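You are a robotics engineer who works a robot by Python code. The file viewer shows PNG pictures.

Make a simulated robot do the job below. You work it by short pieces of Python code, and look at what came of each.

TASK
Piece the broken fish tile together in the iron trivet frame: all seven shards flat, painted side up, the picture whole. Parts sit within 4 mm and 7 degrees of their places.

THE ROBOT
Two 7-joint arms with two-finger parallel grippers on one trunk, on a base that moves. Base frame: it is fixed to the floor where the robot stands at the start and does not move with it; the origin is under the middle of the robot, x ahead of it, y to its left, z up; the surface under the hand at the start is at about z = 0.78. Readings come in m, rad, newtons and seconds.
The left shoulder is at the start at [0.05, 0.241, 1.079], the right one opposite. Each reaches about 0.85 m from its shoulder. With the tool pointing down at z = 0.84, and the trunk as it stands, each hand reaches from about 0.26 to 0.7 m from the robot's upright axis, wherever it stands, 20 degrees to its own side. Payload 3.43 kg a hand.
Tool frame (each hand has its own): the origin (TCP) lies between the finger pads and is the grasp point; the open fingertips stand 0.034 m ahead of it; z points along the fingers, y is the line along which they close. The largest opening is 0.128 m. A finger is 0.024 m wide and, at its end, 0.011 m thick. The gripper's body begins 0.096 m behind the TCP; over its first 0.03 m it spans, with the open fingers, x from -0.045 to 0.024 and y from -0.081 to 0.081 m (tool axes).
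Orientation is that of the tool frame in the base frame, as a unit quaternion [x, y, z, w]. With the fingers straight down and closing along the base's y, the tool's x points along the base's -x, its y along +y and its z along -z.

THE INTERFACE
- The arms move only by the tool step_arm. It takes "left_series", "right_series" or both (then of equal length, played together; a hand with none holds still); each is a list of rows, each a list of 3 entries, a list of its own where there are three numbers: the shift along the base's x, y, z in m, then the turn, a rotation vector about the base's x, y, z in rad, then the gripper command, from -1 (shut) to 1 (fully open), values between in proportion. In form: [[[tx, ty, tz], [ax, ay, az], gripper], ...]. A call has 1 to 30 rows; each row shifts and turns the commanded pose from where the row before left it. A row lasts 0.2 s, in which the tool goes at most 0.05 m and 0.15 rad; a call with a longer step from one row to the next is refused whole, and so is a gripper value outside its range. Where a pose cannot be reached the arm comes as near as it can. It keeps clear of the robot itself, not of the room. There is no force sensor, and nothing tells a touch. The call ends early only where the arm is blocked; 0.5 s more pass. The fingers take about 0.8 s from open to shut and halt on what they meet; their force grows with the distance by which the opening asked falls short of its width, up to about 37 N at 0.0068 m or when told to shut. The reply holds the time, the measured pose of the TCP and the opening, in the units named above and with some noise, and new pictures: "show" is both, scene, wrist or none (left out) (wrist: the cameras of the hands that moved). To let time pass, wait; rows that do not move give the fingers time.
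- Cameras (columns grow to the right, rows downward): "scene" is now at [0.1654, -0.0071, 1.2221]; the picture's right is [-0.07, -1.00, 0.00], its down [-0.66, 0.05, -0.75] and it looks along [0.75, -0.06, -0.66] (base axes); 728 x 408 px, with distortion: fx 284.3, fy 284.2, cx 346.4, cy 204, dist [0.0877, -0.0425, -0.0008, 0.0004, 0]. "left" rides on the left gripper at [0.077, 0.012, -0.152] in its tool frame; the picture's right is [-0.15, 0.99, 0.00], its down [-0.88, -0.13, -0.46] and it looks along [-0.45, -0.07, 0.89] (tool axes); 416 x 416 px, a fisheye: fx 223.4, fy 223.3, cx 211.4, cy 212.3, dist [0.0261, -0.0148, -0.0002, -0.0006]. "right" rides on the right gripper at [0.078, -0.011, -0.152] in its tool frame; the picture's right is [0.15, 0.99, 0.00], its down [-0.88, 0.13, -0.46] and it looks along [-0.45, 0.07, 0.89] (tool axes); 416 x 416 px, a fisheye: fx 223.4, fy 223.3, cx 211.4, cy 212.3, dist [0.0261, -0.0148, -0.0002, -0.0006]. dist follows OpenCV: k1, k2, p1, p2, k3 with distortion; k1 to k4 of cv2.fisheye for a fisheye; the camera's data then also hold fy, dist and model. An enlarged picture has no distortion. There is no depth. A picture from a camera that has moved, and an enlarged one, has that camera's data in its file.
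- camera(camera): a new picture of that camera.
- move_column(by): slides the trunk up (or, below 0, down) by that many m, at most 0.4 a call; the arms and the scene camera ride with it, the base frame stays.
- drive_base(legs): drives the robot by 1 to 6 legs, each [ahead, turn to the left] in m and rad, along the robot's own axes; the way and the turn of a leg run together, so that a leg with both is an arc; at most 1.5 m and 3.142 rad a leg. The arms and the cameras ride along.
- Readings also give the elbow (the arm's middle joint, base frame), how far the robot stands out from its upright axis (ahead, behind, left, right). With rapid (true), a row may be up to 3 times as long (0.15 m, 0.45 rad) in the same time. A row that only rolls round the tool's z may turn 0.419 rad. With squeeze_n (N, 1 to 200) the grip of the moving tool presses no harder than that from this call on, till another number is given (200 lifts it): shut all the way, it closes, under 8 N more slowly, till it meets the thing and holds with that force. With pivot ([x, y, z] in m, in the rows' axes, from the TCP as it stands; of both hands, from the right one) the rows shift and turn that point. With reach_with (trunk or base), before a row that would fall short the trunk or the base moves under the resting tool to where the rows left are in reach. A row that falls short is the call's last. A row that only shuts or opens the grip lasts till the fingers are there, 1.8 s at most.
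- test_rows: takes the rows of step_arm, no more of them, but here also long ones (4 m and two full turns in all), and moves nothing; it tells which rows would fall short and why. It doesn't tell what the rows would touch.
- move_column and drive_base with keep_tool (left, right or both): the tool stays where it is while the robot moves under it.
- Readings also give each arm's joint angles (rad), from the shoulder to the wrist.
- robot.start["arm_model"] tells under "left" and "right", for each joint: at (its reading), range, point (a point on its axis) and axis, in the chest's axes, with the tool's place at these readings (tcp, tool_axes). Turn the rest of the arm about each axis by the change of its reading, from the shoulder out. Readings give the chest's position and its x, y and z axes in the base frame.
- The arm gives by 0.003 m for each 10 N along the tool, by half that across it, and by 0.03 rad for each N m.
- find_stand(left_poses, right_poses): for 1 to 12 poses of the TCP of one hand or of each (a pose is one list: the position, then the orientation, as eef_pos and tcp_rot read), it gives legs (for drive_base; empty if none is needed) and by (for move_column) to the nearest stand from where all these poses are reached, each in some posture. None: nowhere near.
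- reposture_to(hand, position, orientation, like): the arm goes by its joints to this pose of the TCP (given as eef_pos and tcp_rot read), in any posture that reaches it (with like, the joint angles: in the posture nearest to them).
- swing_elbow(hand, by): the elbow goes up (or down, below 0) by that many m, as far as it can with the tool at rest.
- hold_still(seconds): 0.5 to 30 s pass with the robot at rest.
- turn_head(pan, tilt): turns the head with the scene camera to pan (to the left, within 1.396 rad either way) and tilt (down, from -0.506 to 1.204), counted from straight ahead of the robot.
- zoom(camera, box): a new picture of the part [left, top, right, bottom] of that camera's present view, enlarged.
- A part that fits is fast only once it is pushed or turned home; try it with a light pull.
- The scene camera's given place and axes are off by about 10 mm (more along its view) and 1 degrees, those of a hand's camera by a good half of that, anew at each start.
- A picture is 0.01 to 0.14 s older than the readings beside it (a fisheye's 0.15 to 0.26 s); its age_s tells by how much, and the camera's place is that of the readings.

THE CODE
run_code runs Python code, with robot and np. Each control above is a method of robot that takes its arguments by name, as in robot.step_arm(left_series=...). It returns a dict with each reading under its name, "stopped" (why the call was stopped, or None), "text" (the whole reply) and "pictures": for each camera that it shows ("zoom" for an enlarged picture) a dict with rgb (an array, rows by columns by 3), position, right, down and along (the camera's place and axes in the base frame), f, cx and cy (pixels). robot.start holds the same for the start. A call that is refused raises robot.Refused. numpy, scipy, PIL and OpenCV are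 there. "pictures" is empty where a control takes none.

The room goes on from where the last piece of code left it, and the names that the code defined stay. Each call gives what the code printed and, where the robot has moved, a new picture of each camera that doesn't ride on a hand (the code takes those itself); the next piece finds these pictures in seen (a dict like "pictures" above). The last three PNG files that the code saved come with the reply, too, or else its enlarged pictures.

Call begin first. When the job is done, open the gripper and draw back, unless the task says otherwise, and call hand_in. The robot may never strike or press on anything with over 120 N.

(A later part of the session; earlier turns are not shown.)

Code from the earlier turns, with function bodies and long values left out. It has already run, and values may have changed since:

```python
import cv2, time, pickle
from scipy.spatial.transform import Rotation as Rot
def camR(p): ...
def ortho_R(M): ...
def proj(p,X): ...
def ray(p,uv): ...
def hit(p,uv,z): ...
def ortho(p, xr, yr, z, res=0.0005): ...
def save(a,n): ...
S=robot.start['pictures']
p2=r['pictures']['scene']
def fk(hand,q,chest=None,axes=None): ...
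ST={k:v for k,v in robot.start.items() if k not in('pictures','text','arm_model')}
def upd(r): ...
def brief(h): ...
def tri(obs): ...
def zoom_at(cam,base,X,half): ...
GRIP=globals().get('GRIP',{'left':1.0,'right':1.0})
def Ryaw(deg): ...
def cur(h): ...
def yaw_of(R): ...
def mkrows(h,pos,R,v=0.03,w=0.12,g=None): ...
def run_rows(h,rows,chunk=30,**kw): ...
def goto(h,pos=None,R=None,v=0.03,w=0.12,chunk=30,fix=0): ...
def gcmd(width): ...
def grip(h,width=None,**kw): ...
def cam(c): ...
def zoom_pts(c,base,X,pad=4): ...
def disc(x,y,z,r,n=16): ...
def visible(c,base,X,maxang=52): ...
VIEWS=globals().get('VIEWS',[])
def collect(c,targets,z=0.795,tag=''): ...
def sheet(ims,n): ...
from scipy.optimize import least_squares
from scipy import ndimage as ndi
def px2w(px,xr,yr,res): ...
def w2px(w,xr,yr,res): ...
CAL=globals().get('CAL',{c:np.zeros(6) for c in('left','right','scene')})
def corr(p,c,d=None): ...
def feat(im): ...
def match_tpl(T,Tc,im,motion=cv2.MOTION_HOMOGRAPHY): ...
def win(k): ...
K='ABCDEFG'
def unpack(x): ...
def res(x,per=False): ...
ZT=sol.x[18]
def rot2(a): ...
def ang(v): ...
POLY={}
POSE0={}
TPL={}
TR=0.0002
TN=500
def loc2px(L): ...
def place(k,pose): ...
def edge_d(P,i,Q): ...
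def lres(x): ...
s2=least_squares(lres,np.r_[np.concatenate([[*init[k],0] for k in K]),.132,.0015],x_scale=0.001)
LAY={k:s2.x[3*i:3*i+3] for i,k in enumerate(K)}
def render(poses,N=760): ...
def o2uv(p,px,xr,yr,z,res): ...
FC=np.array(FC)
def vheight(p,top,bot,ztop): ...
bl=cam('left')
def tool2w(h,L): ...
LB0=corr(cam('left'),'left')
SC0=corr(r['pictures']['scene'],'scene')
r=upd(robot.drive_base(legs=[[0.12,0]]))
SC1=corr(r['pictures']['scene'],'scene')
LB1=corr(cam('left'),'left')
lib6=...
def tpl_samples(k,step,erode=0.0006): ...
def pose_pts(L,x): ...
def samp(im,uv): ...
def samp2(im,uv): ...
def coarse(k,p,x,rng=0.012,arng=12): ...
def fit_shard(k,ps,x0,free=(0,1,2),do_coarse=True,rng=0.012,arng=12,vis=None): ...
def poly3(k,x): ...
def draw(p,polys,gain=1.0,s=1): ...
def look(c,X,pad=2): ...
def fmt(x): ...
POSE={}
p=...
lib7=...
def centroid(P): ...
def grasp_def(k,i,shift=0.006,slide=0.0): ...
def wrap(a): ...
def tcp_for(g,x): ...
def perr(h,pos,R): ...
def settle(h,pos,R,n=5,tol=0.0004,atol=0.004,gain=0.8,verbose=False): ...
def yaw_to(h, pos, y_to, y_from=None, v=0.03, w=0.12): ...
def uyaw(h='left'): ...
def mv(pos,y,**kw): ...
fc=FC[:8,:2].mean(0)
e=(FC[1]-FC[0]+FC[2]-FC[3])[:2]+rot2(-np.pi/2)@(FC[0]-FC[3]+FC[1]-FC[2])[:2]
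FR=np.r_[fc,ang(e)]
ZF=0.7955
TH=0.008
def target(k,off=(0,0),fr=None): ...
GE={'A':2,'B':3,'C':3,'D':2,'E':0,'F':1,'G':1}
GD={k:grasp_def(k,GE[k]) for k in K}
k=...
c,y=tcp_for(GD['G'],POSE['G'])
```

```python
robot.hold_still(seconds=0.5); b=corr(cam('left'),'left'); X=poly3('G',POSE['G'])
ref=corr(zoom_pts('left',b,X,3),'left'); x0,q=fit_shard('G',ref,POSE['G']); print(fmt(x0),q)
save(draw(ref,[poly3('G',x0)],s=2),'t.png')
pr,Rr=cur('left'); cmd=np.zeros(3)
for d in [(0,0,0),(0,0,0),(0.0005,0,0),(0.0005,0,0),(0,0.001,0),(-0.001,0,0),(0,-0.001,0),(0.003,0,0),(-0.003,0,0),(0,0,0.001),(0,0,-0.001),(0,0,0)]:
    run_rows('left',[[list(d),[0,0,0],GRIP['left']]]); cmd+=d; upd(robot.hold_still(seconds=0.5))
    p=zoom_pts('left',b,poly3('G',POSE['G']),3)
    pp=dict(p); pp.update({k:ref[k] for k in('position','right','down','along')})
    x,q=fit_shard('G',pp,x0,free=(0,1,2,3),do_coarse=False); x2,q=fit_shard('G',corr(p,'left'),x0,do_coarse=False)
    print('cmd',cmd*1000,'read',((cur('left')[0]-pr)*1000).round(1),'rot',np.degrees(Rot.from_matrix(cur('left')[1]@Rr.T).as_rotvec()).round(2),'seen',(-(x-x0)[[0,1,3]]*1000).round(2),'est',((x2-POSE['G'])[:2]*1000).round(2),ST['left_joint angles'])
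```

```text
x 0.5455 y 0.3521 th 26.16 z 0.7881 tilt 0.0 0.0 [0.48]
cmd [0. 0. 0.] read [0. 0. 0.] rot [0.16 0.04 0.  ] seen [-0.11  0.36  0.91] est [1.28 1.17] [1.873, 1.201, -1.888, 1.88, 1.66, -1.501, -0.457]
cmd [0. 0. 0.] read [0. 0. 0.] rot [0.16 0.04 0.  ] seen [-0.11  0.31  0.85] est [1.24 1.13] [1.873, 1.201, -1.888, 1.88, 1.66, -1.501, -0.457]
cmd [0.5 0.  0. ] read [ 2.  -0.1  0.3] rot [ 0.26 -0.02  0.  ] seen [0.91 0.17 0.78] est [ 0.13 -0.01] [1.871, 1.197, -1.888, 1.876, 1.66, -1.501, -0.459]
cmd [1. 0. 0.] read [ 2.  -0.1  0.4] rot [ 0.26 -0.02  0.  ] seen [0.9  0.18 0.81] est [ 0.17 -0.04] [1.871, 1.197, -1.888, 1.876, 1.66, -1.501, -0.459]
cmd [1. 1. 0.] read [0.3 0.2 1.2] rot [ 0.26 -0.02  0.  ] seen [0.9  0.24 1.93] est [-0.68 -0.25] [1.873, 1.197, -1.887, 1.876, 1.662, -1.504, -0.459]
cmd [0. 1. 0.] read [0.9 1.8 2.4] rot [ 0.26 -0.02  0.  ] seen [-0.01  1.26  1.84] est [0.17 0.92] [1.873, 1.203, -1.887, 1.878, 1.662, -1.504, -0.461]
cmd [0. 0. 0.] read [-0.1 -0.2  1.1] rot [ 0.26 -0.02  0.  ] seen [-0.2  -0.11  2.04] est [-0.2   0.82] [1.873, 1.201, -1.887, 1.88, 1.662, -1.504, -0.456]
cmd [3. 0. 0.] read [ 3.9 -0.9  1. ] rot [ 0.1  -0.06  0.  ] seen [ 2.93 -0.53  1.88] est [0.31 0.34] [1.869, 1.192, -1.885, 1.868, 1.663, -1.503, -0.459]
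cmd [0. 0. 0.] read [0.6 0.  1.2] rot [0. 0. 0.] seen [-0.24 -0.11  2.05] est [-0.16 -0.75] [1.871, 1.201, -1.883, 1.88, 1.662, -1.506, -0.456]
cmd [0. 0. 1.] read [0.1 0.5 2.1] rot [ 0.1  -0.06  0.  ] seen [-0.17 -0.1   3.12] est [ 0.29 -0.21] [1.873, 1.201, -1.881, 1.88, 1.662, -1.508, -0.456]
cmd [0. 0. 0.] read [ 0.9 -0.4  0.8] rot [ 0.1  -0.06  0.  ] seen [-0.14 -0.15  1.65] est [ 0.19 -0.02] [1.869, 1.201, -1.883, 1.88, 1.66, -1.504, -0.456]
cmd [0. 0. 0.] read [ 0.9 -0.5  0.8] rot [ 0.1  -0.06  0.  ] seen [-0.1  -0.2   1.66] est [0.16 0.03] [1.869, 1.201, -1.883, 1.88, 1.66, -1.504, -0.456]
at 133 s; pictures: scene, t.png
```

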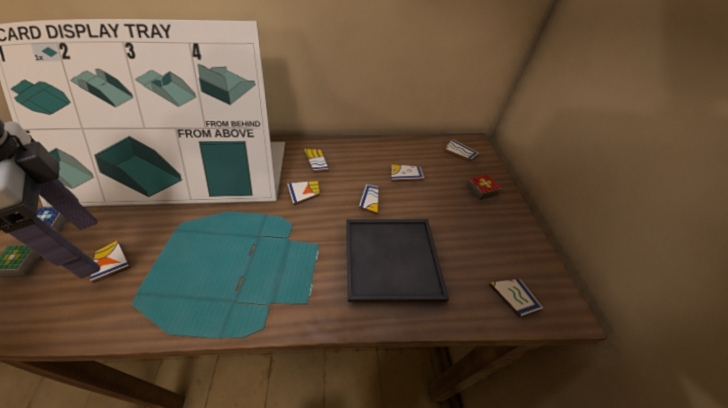

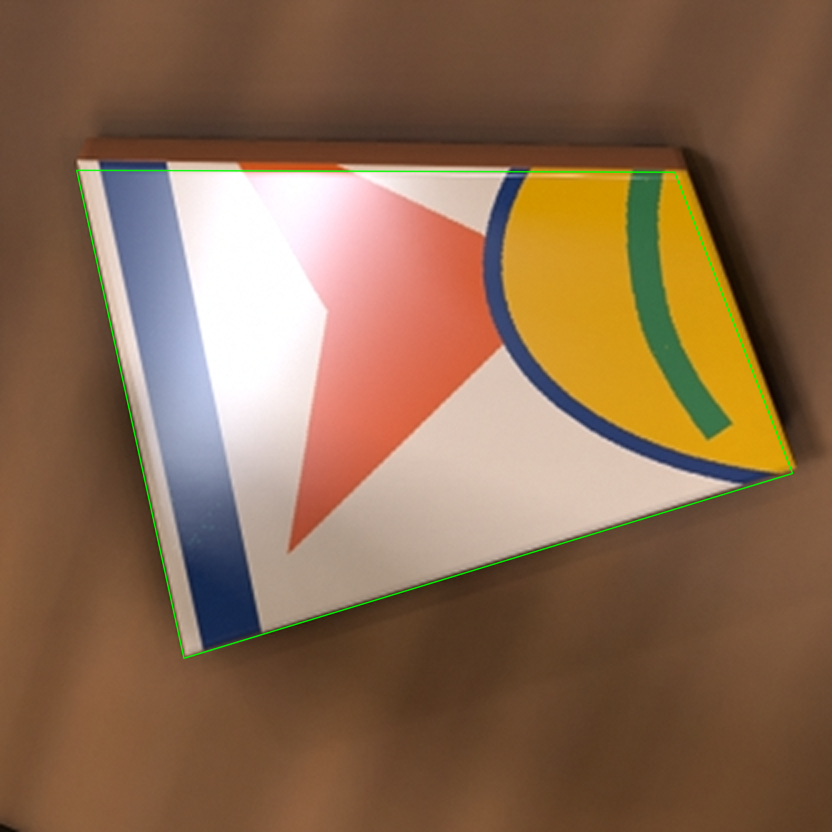

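```python
lib8=r'''
def sync(h='left'):
    p,R=cur(h); CM[h]=[p,R]
CM=globals().get('CM',{})
def cmd_rows(h,pos,R,v=0.03,w=0.12):
    p0,Rc=CM[h]
    d=np.zeros(3) if pos is None else np.array(pos,float)-p0
    rv=np.zeros(3) if R is None else Rot.from_matrix(R@Rc.T).as_rotvec()
    n=max(1,int(np.ceil(max(np.linalg.norm(d)/v,np.linalg.norm(rv)/w))))
    return [[(d/n).tolist(),(rv/n).tolist(),float(GRIP[h])] for i in range(n)],d,rv
def go(pos=None,R=None,v=0.03,w=0.12,alpha=0.15,h='left'):
    if R is not None and np.ndim(R)==0: R=Ryaw(R)
    rows,d,rv=cmd_rows(h,pos,R,v,w)
    ok=run_rows(h,rows)
    if not ok: sync(h); raise RuntimeError('move stopped')
    P=CM[h][0]+d; Rc=Rot.from_rotvec(rv).as_matrix()@CM[h][1]
    p,Rm=cur(h); e=p-P; er=Rot.from_matrix(Rm@Rc.T).as_rotvec()
    if np.linalg.norm(e)>0.004 or np.linalg.norm(er)>0.02: print('  large error',(e*1000).round(1),np.degrees(er).round(2))
    CM[h]=[P+alpha*e,Rot.from_rotvec(alpha*er).as_matrix()@Rc]
    return e,er
def mv(pos,y,**kw):
    u=uyaw(); y0=u+wrap(yaw_of(CM['left'][1])-u); p0=CM['left'][0]; n=max(1,int(np.ceil(abs(y-y0)/120)))
    for i in range(1,n+1): e=go(p0+(np.array(pos)-p0)*i/n,y0+(y-y0)*i/n,**kw)
    return e
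def nudge(d,dyaw=0,v=0.01):
    return go(CM['left'][0]+d,Rot.from_euler('z',dyaw,degrees=True).as_matrix()@CM['left'][1],v=v,alpha=0)
def fit_shard(k,ps,x0,free=(0,1,2),do_coarse=True,rng=0.012,arng=12,vis=None):
    if isinstance(ps,dict): ps=[ps]
    x=np.r_[x0,np.zeros(6-len(x0))].astype(float); free=list(free)
    if do_coarse: x=coarse(k,ps[0],x,rng,arng)
    sc=np.array([1e-3,1e-3,.03,1e-3,.03,.03])
    for sig,step,er,loc in((0.0009,5,0.0016,0.008),(0.0002,2,0.0006,0.003)):
        L,vv,uu=tpl_samples(k,step,er); gi=(vv-vv.min())//step; gj=(uu-uu.min())//step; sh=(gi.max()+1,gj.max()+1)
        Tt=cv2.GaussianBlur(TPL[k].astype(np.float32),(0,0),sig/TR)[vv,uu].astype(float); D=[]
        def bl(a):
            g=np.zeros(sh+a.shape[1:]); g[gi,gj]=a; return cv2.GaussianBlur(g,(0,0),loc/(step*TR),borderType=cv2.BORDER_CONSTANT)[gi,gj]
        for ip,p in enumerate(ps):
            X=pose_pts(L,x); uv=proj(p,X); H,W=p['rgb'].shape[:2]
            ok=(uv[:,0]>2)&(uv[:,1]>2)&(uv[:,0]<W-3)&(uv[:,1]<H-3)
            if vis is not None: ok&=vis(p,X)
            mpp=np.linalg.norm(x[[0,1,3]]-p['position'])/p['f']
            im=cv2.GaussianBlur(p['rgb'].astype(np.float32),(0,0),max(0.5,np.hypot(sig,0.0002)/mpp))
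            D.append([p,im,ok,ok*1.0])
        def prep():
            for Dd in D:
                w=Dd[3][:,None]**2*np.ones(3); sw=bl(w)+1e-9; mt=bl(w*Tt)/sw; vt=bl(w*Tt*Tt)/sw-mt*mt
                v=samp2(Dd[1],proj(Dd[0],pose_pts(L,x))); ok=Dd[2]; g0=v[ok].std(0)/Tt[ok].std(0)
                mv_=bl(w*v)/sw; cv=bl(w*v*Tt)/sw-mv_*mt; g=np.clip((cv+g0*100)/(vt+100),0.1*g0,3*g0)
                Dd[4:]=[w,sw,g*(Tt-mt),v[ok].std()]
        def rs(d,parts=False):
            y=x.copy(); y[free]+=d*sc[free]; X=pose_pts(L,y); o=[]
            for p,im,ok,w1,w,sw,mod,s in D:
                v=samp2(im,proj(p,X)); o.append((v-bl(w*v)/sw-mod)/s*ok[:,None])
            if parts: return o
            return np.concatenate([(e*Dd[3][:,None]).ravel() for e,Dd in zip(o,D)])
        for it in range(4):
            prep(); d=np.zeros(len(free))
            for gn in range(2):
                r0=rs(d); J=np.array([(rs(d+0.03*np.eye(len(d))[i])-r0)/0.03 for i in range(len(d))]).T
                st=np.linalg.lstsq(J,-r0,rcond=None)[0]; d+=np.clip(st,-1.5,1.5)
                if np.abs(st).max()<0.02: break
            E=rs(d,True); x[free]+=d*sc[free]
            for e,Dd in zip(E,D):
                n=np.linalg.norm(e,axis=1); Dd[3]=Dd[2]/np.sqrt(1+(n/max(0.6,3*np.median(n[Dd[2]])))**4)
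    return x,[round(float(np.sqrt((e[Dd[2]]**2).mean())),2) for e,Dd in zip(E,D)]
'''
open('lib8.py','w').write(lib8); exec(lib8)
POLY_old={k:v.copy() for k,v in POLY.items()}
for k in K:
    P=POLY_old[k]; lines=[]; T=TPL[k].astype(np.float32)
    for i in range(4):
        a,b_=P[i],P[(i+1)%4]; t=(b_-a)/np.linalg.norm(b_-a); n=np.array([-t[1],t[0]]); ss=np.linspace(0.06,0.94,60)*np.linalg.norm(b_-a); ds=np.linspace(-0.0013,0.0013,53); pts=[]
        for s in ss:
            v=samp2(T,loc2px(a+t*s+n*ds[:,None])); ci,co=v[:5].mean(0),v[-5:].mean(0); dd=ci-co
            if np.linalg.norm(dd)<70: continue
            f=(v-co)@dd/(dd@dd); j=np.where(f>0.5)[0].max()
            if j<52: pts.append((s,ds[j]+(f[j]-0.5)/(f[j]-f[j+1])*(ds[1]-ds[0])))
        pts=np.array(pts); co=least_squares(lambda c:(c[0]+c[1]*pts[:,0]-pts[:,1])*1000,[0,0],loss='cauchy',f_scale=0.08,x_scale=[1e-3,1e-2]).x
        lines.append((a+n*co[0],t+n*co[1]))
    Q=[]
    for i in range(4):
        (a,t),(b_,u)=lines[i-1],lines[i]; s=np.linalg.solve(np.c_[t,-u],b_-a); Q.append(a+t*s[0])
    POLY[k]=np.array(Q); print(k,((POLY[k]-P)*1000).round(2).tolist())
s2=least_squares(lres,s2.x,x_scale=0.001); print(s2.x[21:],lres(s2.x).round(2))
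LAY={k:s2.x[3*i:3*i+3] for i,k in enumerate(K)}
t=time.time(); x,q=fit_shard('G',ref,POSE['G']); print(fmt(x),q,time.time()-t); x,q=fit_shard('G',ref,x,free=(0,1,2,3),do_coarse=False); print(fmt(x),q)
save(draw(ref,[poly3('G',x)],s=2),'t.png')
```

```text
A [[-0.6, 0.25], [-0.22, 0.13], [-0.1, -0.42], [-0.26, 0.15]]
B [[0.29, 0.01], [0.85, 0.09], [-0.35, 0.68], [0.13, 0.36]]
C [[0.15, 0.01], [0.49, -0.09], [0.38, 0.01], [0.1, -0.12]]
D [[-0.27, -0.22], [-0.58, -0.19], [0.2, -0.34], [0.03, -0.36]]
E [[0.86, -0.17], [0.3, 0.07], [-0.04, -0.06], [0.17, 0.45]]
F [[-0.41, -0.02], [0.11, -0.14], [0.2, -0.21], [0.07, -0.06]]
G [[0.5, 0.34], [0.15, 0.04], [0.09, 0.9], [0.93, 0.06]]
[0.1324 0.0014] [-0.03 -0.01 -0.13  0.18  0.04 -0.   -0.03  0.02  0.07 -0.12  0.17 -0.14 -0.03  0.04  0.05 -0.07  0.03 -0.06 -0.06  0.04  0.05 -0.02  0.1  -0.08
 -0.31  0.27  0.09 -0.12  0.08 -0.12  0.13 -0.09 -0.01 -0.    0.04 -0.01  0.02 -0.    0.04 -0.03]
x 0.5454 y 0.3521 th 26.18 z 0.7881 tilt 0.0 0.0 [0.13] 1.2522141933441162
x 0.5455 y 0.3518 th 26.15 z 0.7874 tilt 0.0 0.0 [0.12]
at 133 s; pictures: t.png
```

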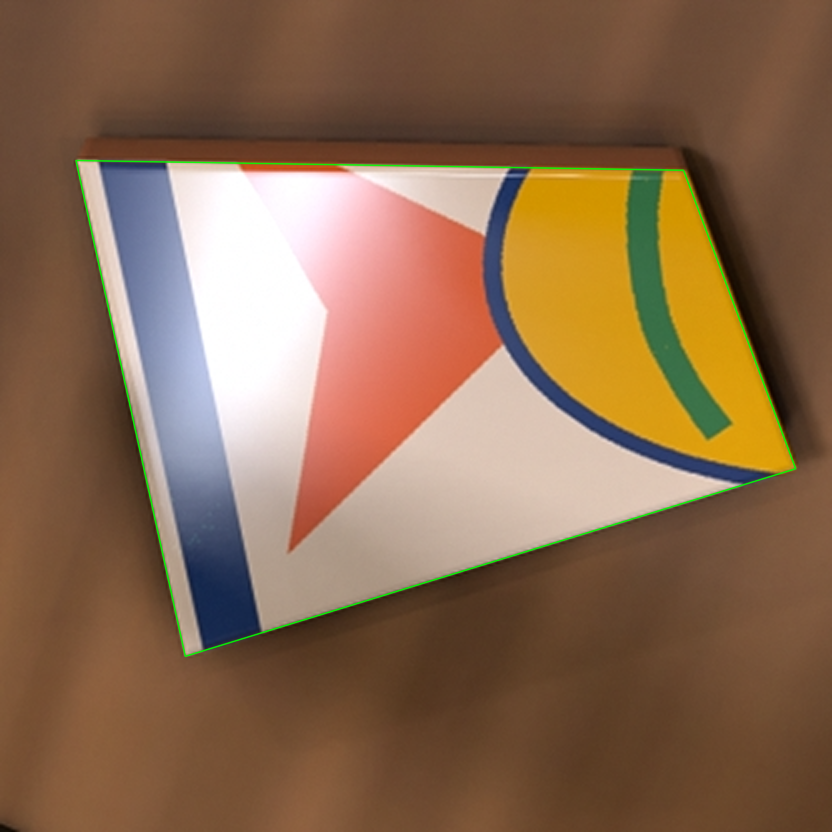

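```python
sync(); GD={k:grasp_def(k,GE[k]) for k in K}
c,y=tcp_for(GD['G'],POSE['G']); y-=180
GRIP['left']=gcmd(0.075)
for z in (0.85,0.842,0.836): print(go((*c,z),y))
upd(robot.turn_head(pan=0.7,tilt=0.8)); upd(robot.hold_still(seconds=0.5)); brief('left')
w=ST['left_gripper_width']
Lc=lambda w:np.array([[sx*0.012,sy*w/2,0.034] for sy in(-1,1) for sx in(1,-1)])
X=tool2w('left',Lc(w))
ps=look('scene',X,3); pl=look('left',X,6)
def mark(p,X,g=1.6,s=2):
    im=draw(p,[],g,s)
    for q in proj(p,X): cv2.circle(im,tuple(np.round((q+.5)*s-.5).astype(int)),2,(0,255,0),-1)
    return im
save(mark(ps,X),'t.png'); save(mark(pl,X,s=3),'t2.png')
print(proj(ps,X)*2,proj(pl,X)*3)
print(fmt(fit_shard('G',pl,POSE['G'],free=(0,1,2,3))[0]))
```

```text
(array([-0.0003,  0.0001,  0.0006]), array([-0.0013,  0.0055,  0.0021]))
(array([-0.001 , -0.    ,  0.0017]), array([0.0032, 0.0051, 0.0021]))
(array([ 0.    , -0.0005, -0.0002]), array([-0.0013,  0.0055,  0.0021]))
left pos [0.5429, 0.3561, 0.8362] yaw -63.8 z [-0.006 -0.001 -1.   ] w 0.0752 q [1.817, 1.197, -1.899, 1.874, 1.63, -1.457, -0.457] elb [0.2961, 0.5204, 1.1087] out [0.615, 0.28, 0.589, 0.307] base [0.1215, -0.0016, 0.002] chest [0.1195, 0.0007, 1.0797]
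[[594.9662 541.3015]
 [735.41   569.9822]
 [731.6521 245.7399]
 [861.2246 270.1183]] [[  95.2663  561.6814]
 [ 170.3488  848.4539]
 [1133.9232  414.8507]
 [1157.2114  716.3885]]
x 0.5687 y 0.3489 th 41.83 z 0.7702 tilt 0.0 0.0
at 137 s; pictures: scene, t.png, t2.png
```

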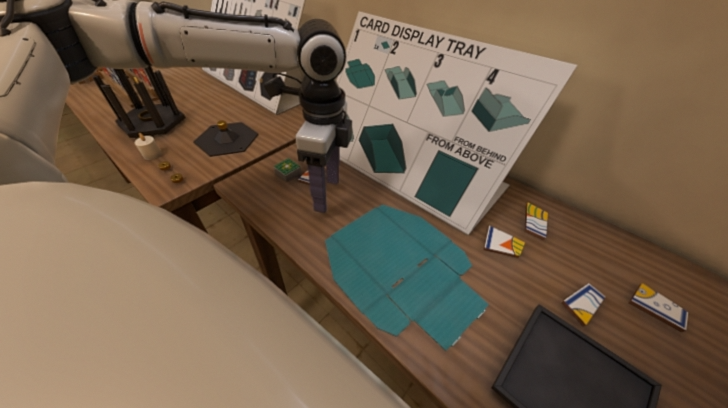

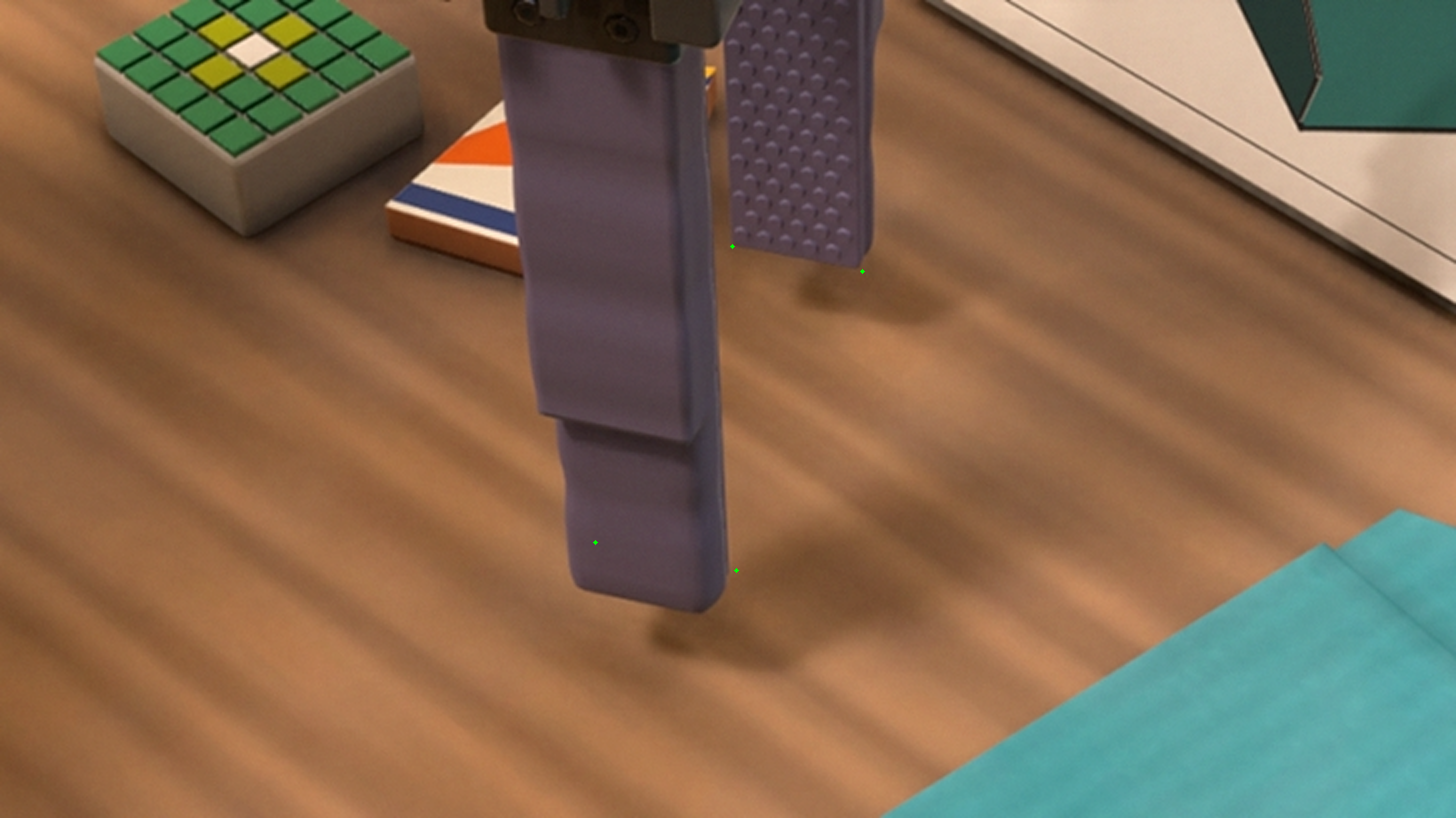

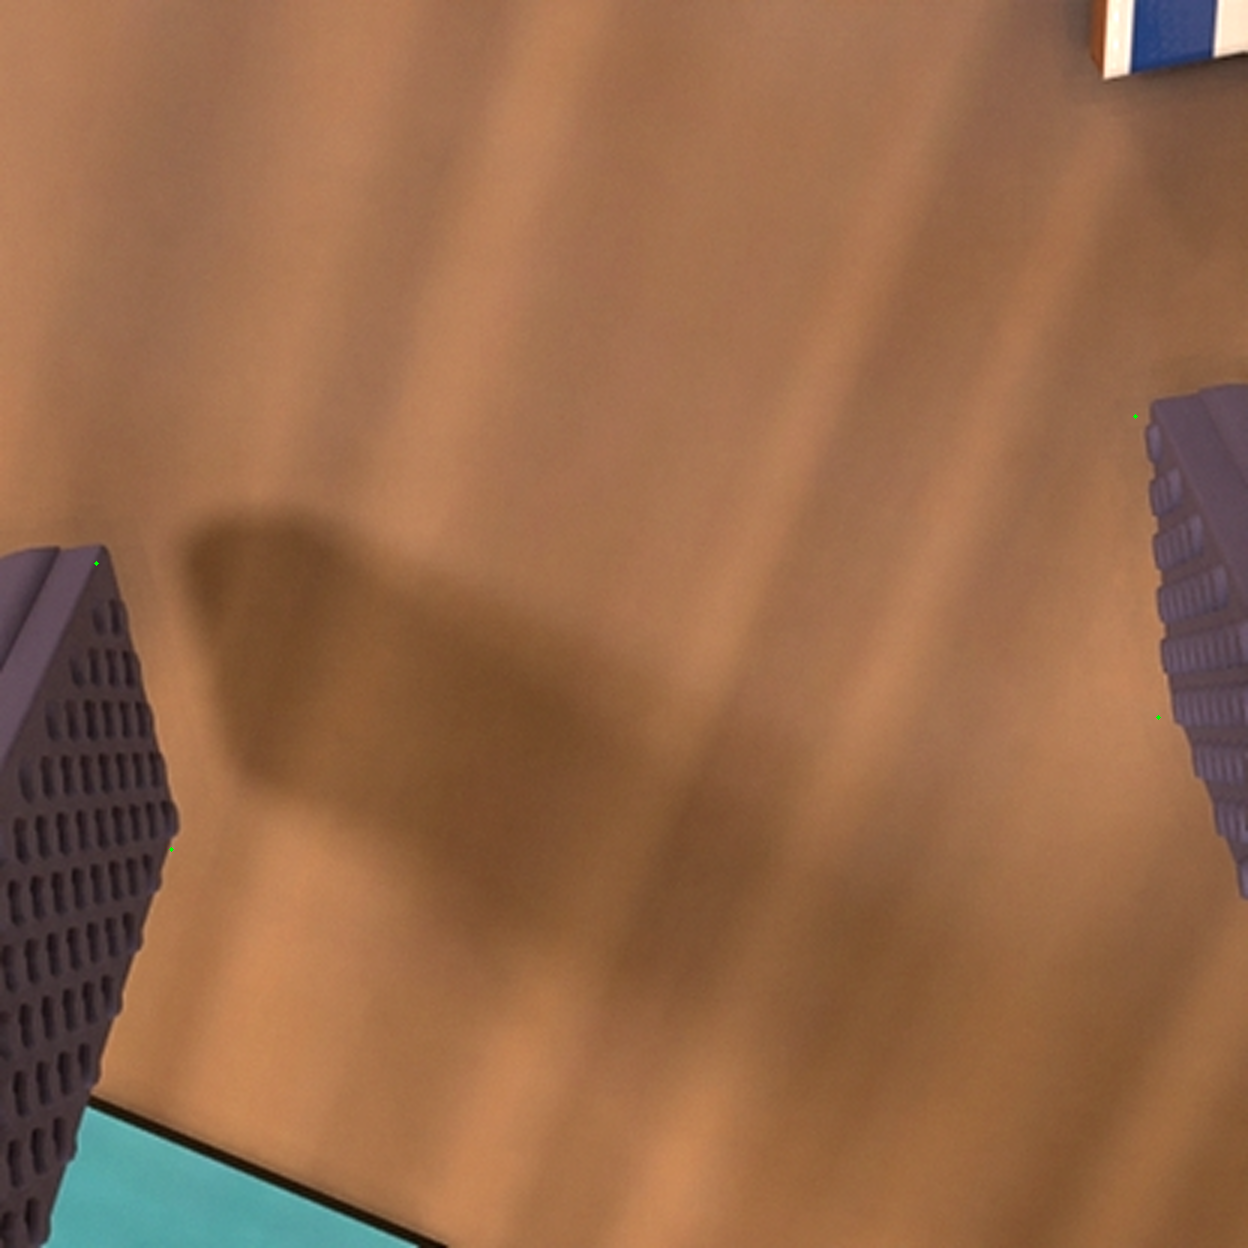

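```python
go((*c,0.95),y)
upd(robot.hold_still(seconds=1)); bl=corr(cam('left'),'left'); sc=corr(cam('scene'),'scene')
save(ortho(bl,(0.4,0.72),(0.2,0.6),ZT,0.0005),'t.png')
save(ortho(corr(zoom_pts('scene',sc,disc(0.56,0.42,0.79,0.13),0),'scene'),(0.4,0.72),(0.2,0.6),ZT,0.0005),'t2.png')
save(ortho(SC1,(0.4,0.72),(0.2,0.6),ZT,0.0005),'t3.png')
```

```text
at 139 s; pictures: scene, t.png, t2.png, t3.png
```

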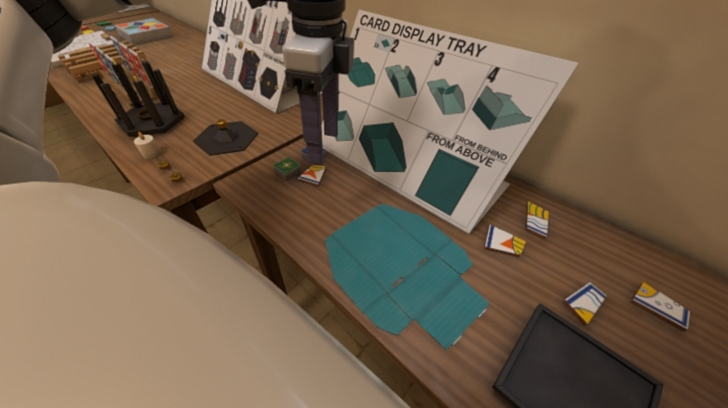

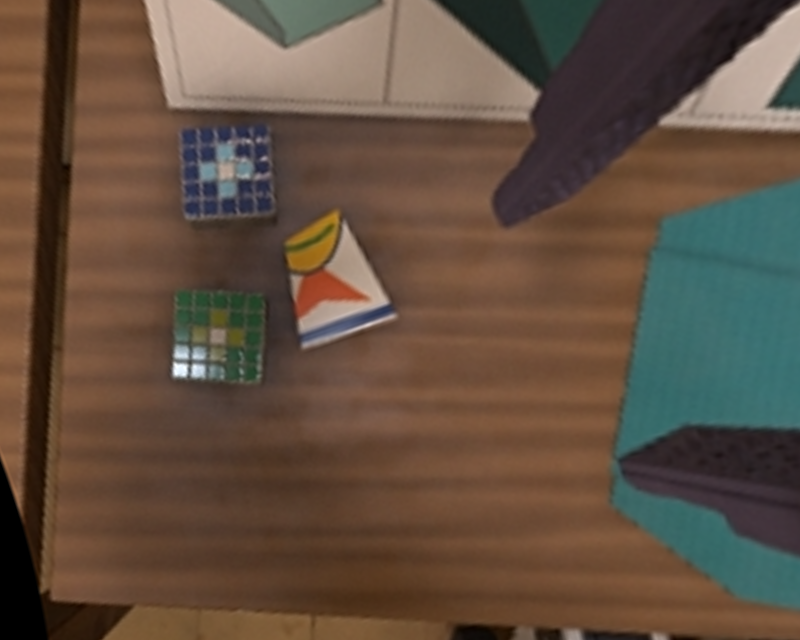

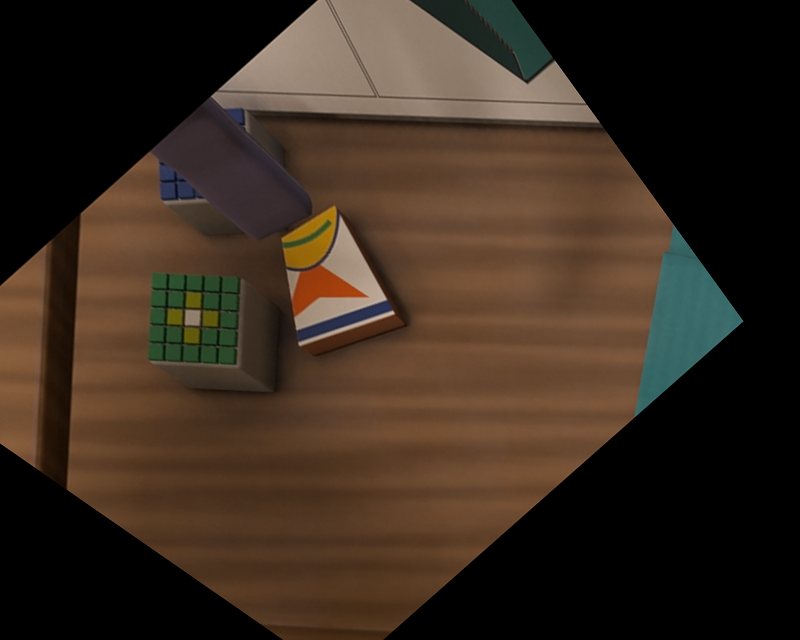

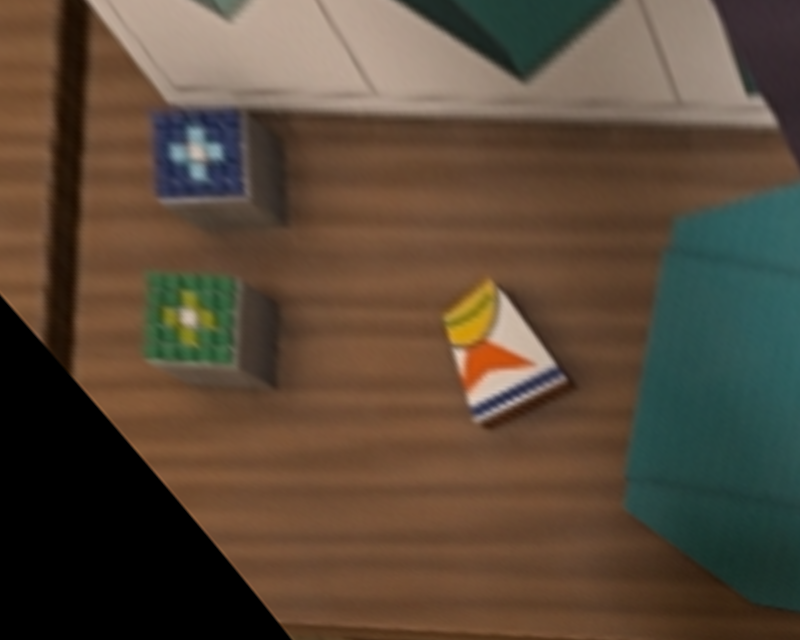

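```python
# fingertip corner in the tool frame of that moment (via nominal camera mount)
def cam2tool_nominal():
    upd(robot.hold_still(seconds=0.5)); b=cam('left'); p,R=cur('left'); return R.T@(b['position']-p), R.T@ortho_R(camR(b))
tc,Rc=cam2tool_nominal(); print(tc)
Dl=Rot.from_rotvec(CAL['left'][3:]).as_matrix(); tcc=tc+Rc@CAL['left'][:3]; Rcc=Rc@Dl
def tool_of(p):
    R=ortho_R(camR(p))@Rcc.T; return p['position']-R@tcc,R
pt,Rt=tool_of(pl)
for a,b_ in (((733,245),(1153,402)),((860,267),(1175,715))):
    X,e=tri([(ps,(np.array(a)+.5)/2-.5),(pl,(np.array(b_)+.5)/3-.5)]); print(Rt.T@(X-pt),e)
x0=np.r_[0.578,0.436,np.radians(18),ZT,0,0]
p=look('left',poly3('G',x0),8); POSE['G'],q=fit_shard('G',p,x0); print(fmt(POSE['G']),q)
def fingers(c,y,w,z):
    R=rot2(np.radians(y)); return [np.c_[np.array([[-.012,s*w/2],[.012,s*w/2],[.012,s*(w/2+.011)],[-.012,s*(w/2+.011)]])@R.T+c,np.full(4,z)] for s in(-1,1)]
p=look('left',disc(0.59,0.45,0.79,0.08),0)
c,y=tcp_for(grasp_def('G',1,shift=0.0),POSE['G'])
save(draw(p,[poly3('G',POSE['G'])]+fingers(c,y,0.068,0.8)+fingers(c,y,0.068,0.784),1.3,2),'t.png')
upd(robot.turn_head(pan=-0.1,tilt=0.85))
for k in 'ABCDEF':
    p=look('scene',poly3(k,POSE[k]),5); x,q=fit_shard(k,p,POSE[k]); print(k,fmt(x),q,((x-POSE[k])[:3]*1000).round(1)); POSE[k]=x
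```

```text
[ 0.0758  0.0119 -0.1525]
[0.0108 0.0384 0.0336] [np.float64(0.0), np.float64(0.0)]
[-0.0132  0.0379  0.0323] [np.float64(0.0003), np.float64(0.0003)]
x 0.5812 y 0.4341 th 18.51 z 0.7881 tilt 0.0 0.0 [0.06]
A x 0.7721 y 0.0165 th -86.59 z 0.7881 tilt 0.0 0.0 [0.05] [ 0.1  0.  -0.3]
B x 0.6775 y 0.0421 th 14.46 z 0.7881 tilt 0.0 0.0 [0.03] [0.1 0.  0.1]
C x 0.6487 y -0.0887 th 69.49 z 0.7881 tilt 0.0 0.0 [0.05] [ 0.1  0.  -0.2]
D x 0.7154 y -0.1776 th 179.17 z 0.7881 tilt 0.0 0.0 [0.06] [0.1 0.  0. ]
E x 0.7800 y -0.3202 th 37.82 z 0.7881 tilt 0.0 0.0 [0.06] [ 0.1 -0.   0. ]
F x 0.4322 y -0.2820 th 103.11 z 0.7881 tilt 0.0 0.0 [0.05] [ 0.1 -0.  -0.4]
at 141 s; pictures: scene, t.png
```

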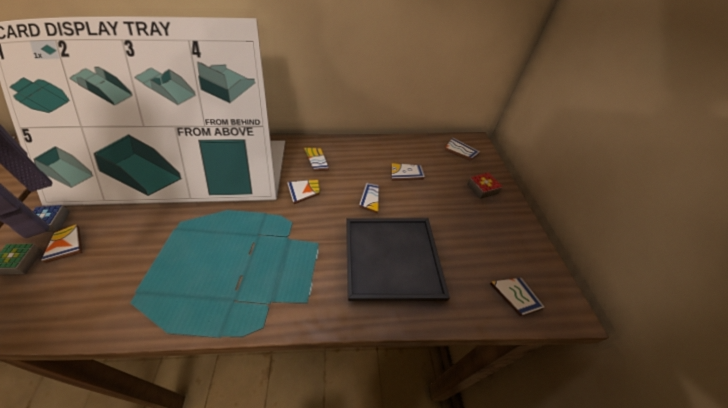

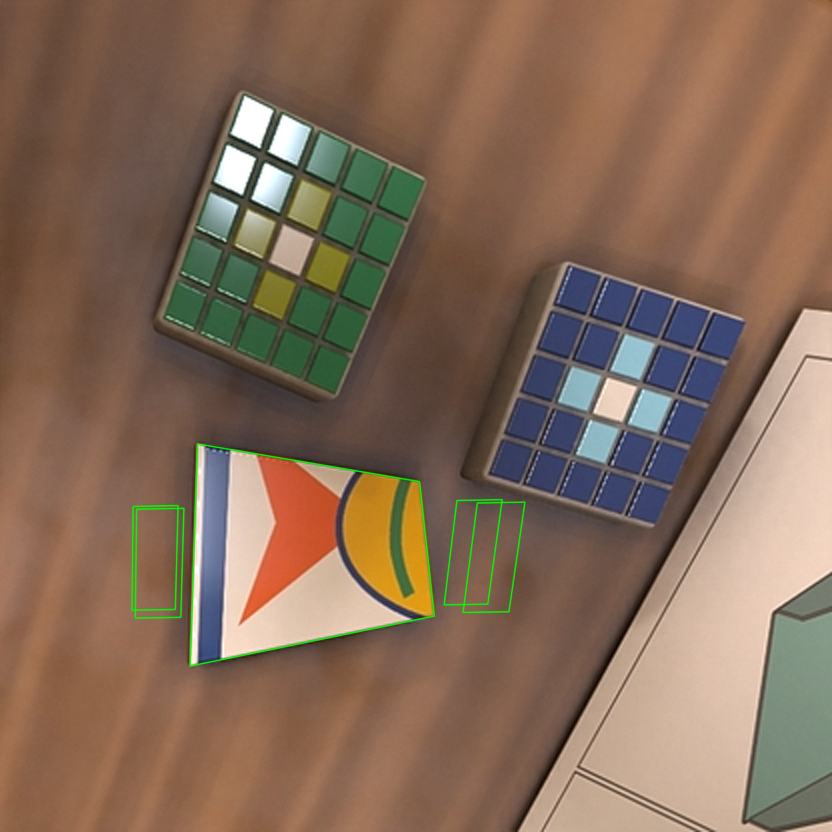

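```python
ts=[];Rs=[]
for v in VIEWS:
    if v['cam']=='left' and v['k']=='base':
        p=np.array(v['st']['left_eef_pos']); R=Rot.from_quat(v['st']['left_tcp_rot']).as_matrix(); ts.append(R.T@(v['p']['position']-p)); Rs.append(R.T@ortho_R(camR(v['p'])))
print(np.mean(ts,0),np.std(ts,0)); Rc=ortho_R(np.mean(Rs,0)); print(Rc.T)
tc=np.array([0.077,0.012,-0.152])*0.5+np.mean(ts,0)*0.5
tcc=tc+Rc@CAL['left'][:3]; Rcc=Rc@Dl
lib9=r'''
TIP=0.0338
def finger_vis(p,X):
    # False where the line of sight from the left camera passes through a finger
    pt,Rt=tool_of(p); L=(X-pt)@Rt; w=ST['left_gripper_width']; ok=np.ones(len(X),bool)
    for z in np.linspace(-0.09,TIP,40):
        s=(z-tcc[2])/(L[:,2]-tcc[2]); Q=tcc+(L-tcc)*s[:,None]; th=0.012 if z>0.005 else 0.02
        ok&=~((s<1)&(np.abs(Q[:,0])<0.0135+(0.002 if z<0.005 else 0))&(np.abs(Q[:,1])>w/2-0.0008)&(np.abs(Q[:,1])<w/2+th))
    return ok
def see(k,x0,coarse_=True,free=(0,1,2,3),wait=True):
    if wait: upd(robot.hold_still(seconds=0.5))
    p=look('left',poly3(k,x0),5); x,q=fit_shard(k,p,x0,free=free,do_coarse=coarse_,vis=finger_vis,rng=0.006,arng=6)
    if q[0]>0.25: save(draw(p,[poly3(k,x)],1.3,2),'bad.png'); raise RuntimeError('poor fit %s %s'%(q,fmt(x)))
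    return x,p,q
def pick_err(k,g,h):
    # displacement that puts the fingertips h above the shard's top, at the grasp
    x,p,q=see(k,POSE[k]); pt,Rt=tool_of(p); tip=pt+Rt[:,2]*TIP
    c,y=tcp_for(g,x); d=np.r_[c,x[3]+h]-tip; dy=(y-yaw_of(Rt)+90)%180-90
    print('  see',fmt(x),q,'| d',(d*1000).round(1),'dyaw %.2f'%dy,'tip above top %.1f'%((tip[2]-x[3])*1000),'tilt',np.degrees(Rt[:2,2]).round(2))
    return d,dy,p,x
'''
open('lib9.py','w').write(lib9); exec(lib9)
g=GD['G']=grasp_def('G',1,shift=-0.001); c,y=tcp_for(g,POSE['G']); y-=180; print(c,y,g['w'])
GRIP['left']=gcmd(g['w']+0.008)
mv((*c,0.90),y); mv((*c,0.85),y)
d,dy,p,x=pick_err('G',g,0.018); nudge(d,dy)
d,dy,p,x=pick_err('G',g,0.018); brief('left')
save(draw(look('left',disc(*c,0.79,0.06),0),[poly3('G',x)],1.3,2),'t.png')
```

```text
[ 0.0775  0.0113 -0.1519] [0.0009 0.001  0.0008]
[[-0.1464  0.9892 -0.0006]
 [-0.8805 -0.1305 -0.4558]
 [-0.4509 -0.0662  0.8901]]
[0.5836 0.4336] -71.42588975624705 0.060527289840188056
  see x 0.5823 y 0.4345 th 18.45 z 0.7887 tilt 0.0 0.0 [0.17] | d [ -1.6   0.4 -10.3] dyaw -0.14 tip above top 28.3 tilt [-0.17  0.14]
  see x 0.5818 y 0.4352 th 18.56 z 0.7876 tilt 0.0 0.0 [0.17] | d [ 0.9  0.1 -0.5] dyaw -0.06 tip above top 18.5 tilt [-0.28  0.14]
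left pos [0.5839, 0.4351, 0.84] yaw -71.2 z [-0.003  0.002 -1.   ] w 0.0691 q [1.845, 1.187, -1.939, 1.576, 1.672, -1.461, -0.88] elb [0.2988, 0.5221, 1.11] out [0.615, 0.28, 0.584, 0.306] base [0.1215, -0.0016, 0.002] chest [0.1186, -0.0002, 1.0779]
at 145 s; pictures: scene, t.png
```

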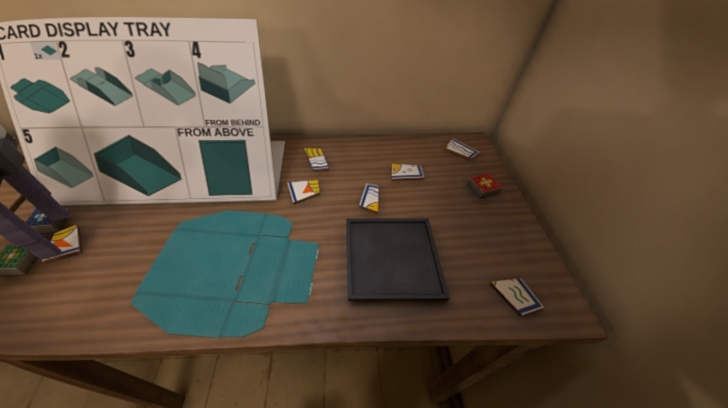

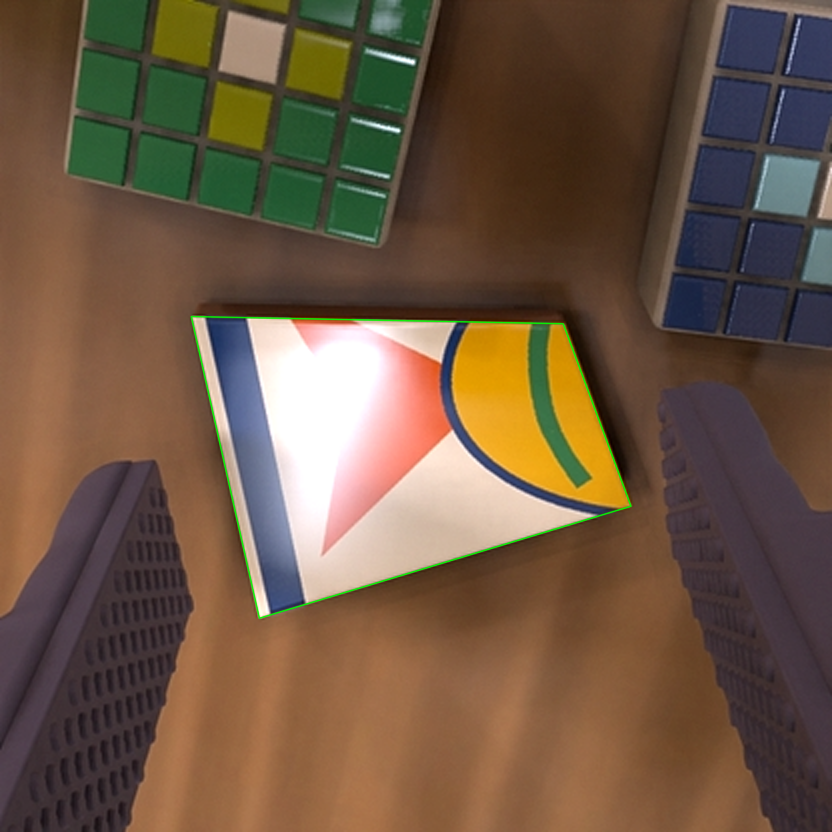

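```python
nudge(d+[0,0,-0.015],dy,v=0.005)
d,dy,p,x=pick_err('G',g,0.003)
nudge(d+[0,0,-0.007],dy,v=0.004)
d,dy,p,x=pick_err('G',g,-0.004)
if abs(d[2])>0.0006 or np.abs(d[:2]).max()>0.001:
    nudge(d,dy); d,dy,p,x=pick_err('G',g,-0.004)
save(draw(look('left',disc(*c,0.79,0.06),0),[poly3('G',x)],1.3,2),'t.png')
def inhand(k,x0=None,free=(0,1,2,3,4,5),coarse_=False):
    # pose of the held shard in the tool frame
    upd(robot.hold_still(seconds=0.5))
    if x0 is None: x0=held_world(k,*cur('left'))
    x,p,q=see(k,x0,coarse_,free,False); pt,Rt=tool_of(p)
    Rs=Rot.from_rotvec([x[4],x[5],0]).as_matrix()@Rot.from_euler('z',x[2]).as_matrix()
    HELD[k]=(Rt.T@(x[[0,1,3]]-pt),Rt.T@Rs)
    print('  held: tool pos',(HELD[k][0]*1000).round(2),'depth %.1f'%((TIP-HELD[k][0][2])*1000),'tilt in tool',np.degrees(HELD[k][1][:2,2]).round(1),'ang %.2f'%np.degrees(ang(HELD[k][1][:2,0])),q,'w',ST['left_gripper_width'],'| world',fmt(x))
    return x,p
def held_world(k,pt,Rt):
    t,R=HELD[k]; X=pt+Rt@t; Rs=Rt@R; n=Rs[:,2]; ax=np.cross([0,0,1],n); R2=Rot.from_rotvec(-ax).as_matrix()@Rs
    return np.r_[X[:2],ang(R2[:2,0]),X[2],ax[:2]]
HELD={}
if np.abs(d).max()<0.0015:
    print(grip('left',None,squeeze_n=13))
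    x,p=inhand('G',x,coarse_=True)
    nudge([0,0,0.03],v=0.008)
    x,p=inhand('G'); save(draw(look('left',disc(*x[[0,1,3]],0.06),0),[poly3('G',x)],1.3,2),'t2.png')
```

```text
see x 0.5822 y 0.4343 th 18.57 z 0.7871 tilt 0.0 0.0 [0.21] | d [0.7 1.6 0.7] dyaw -0.08 tip above top 2.3 tilt [-0.18  0.14]
  see x 0.5823 y 0.4348 th 18.51 z 0.7866 tilt 0.0 0.0 [0.17] | d [ 0.5 -0.4 -0.2] dyaw 0.43 tip above top -3.8 tilt [-0.15  0.16]
0.06
  held: tool pos [ 0.68 -2.03 30.32] depth 3.5 tilt in tool [-0.1  0.4] ang 89.84 [0.18] w 0.06 | world x 0.5821 y 0.4347 th 18.29 z 0.7864 tilt 0.1 0.5
  held: tool pos [ 0.7  -2.03 30.27] depth 3.5 tilt in tool [0.1 0.3] ang 89.84 [0.18] w 0.06 | world x 0.5819 y 0.4353 th 18.41 z 0.8181 tilt -0.1 0.6
at 151 s; pictures: scene, t.png, t2.png
```

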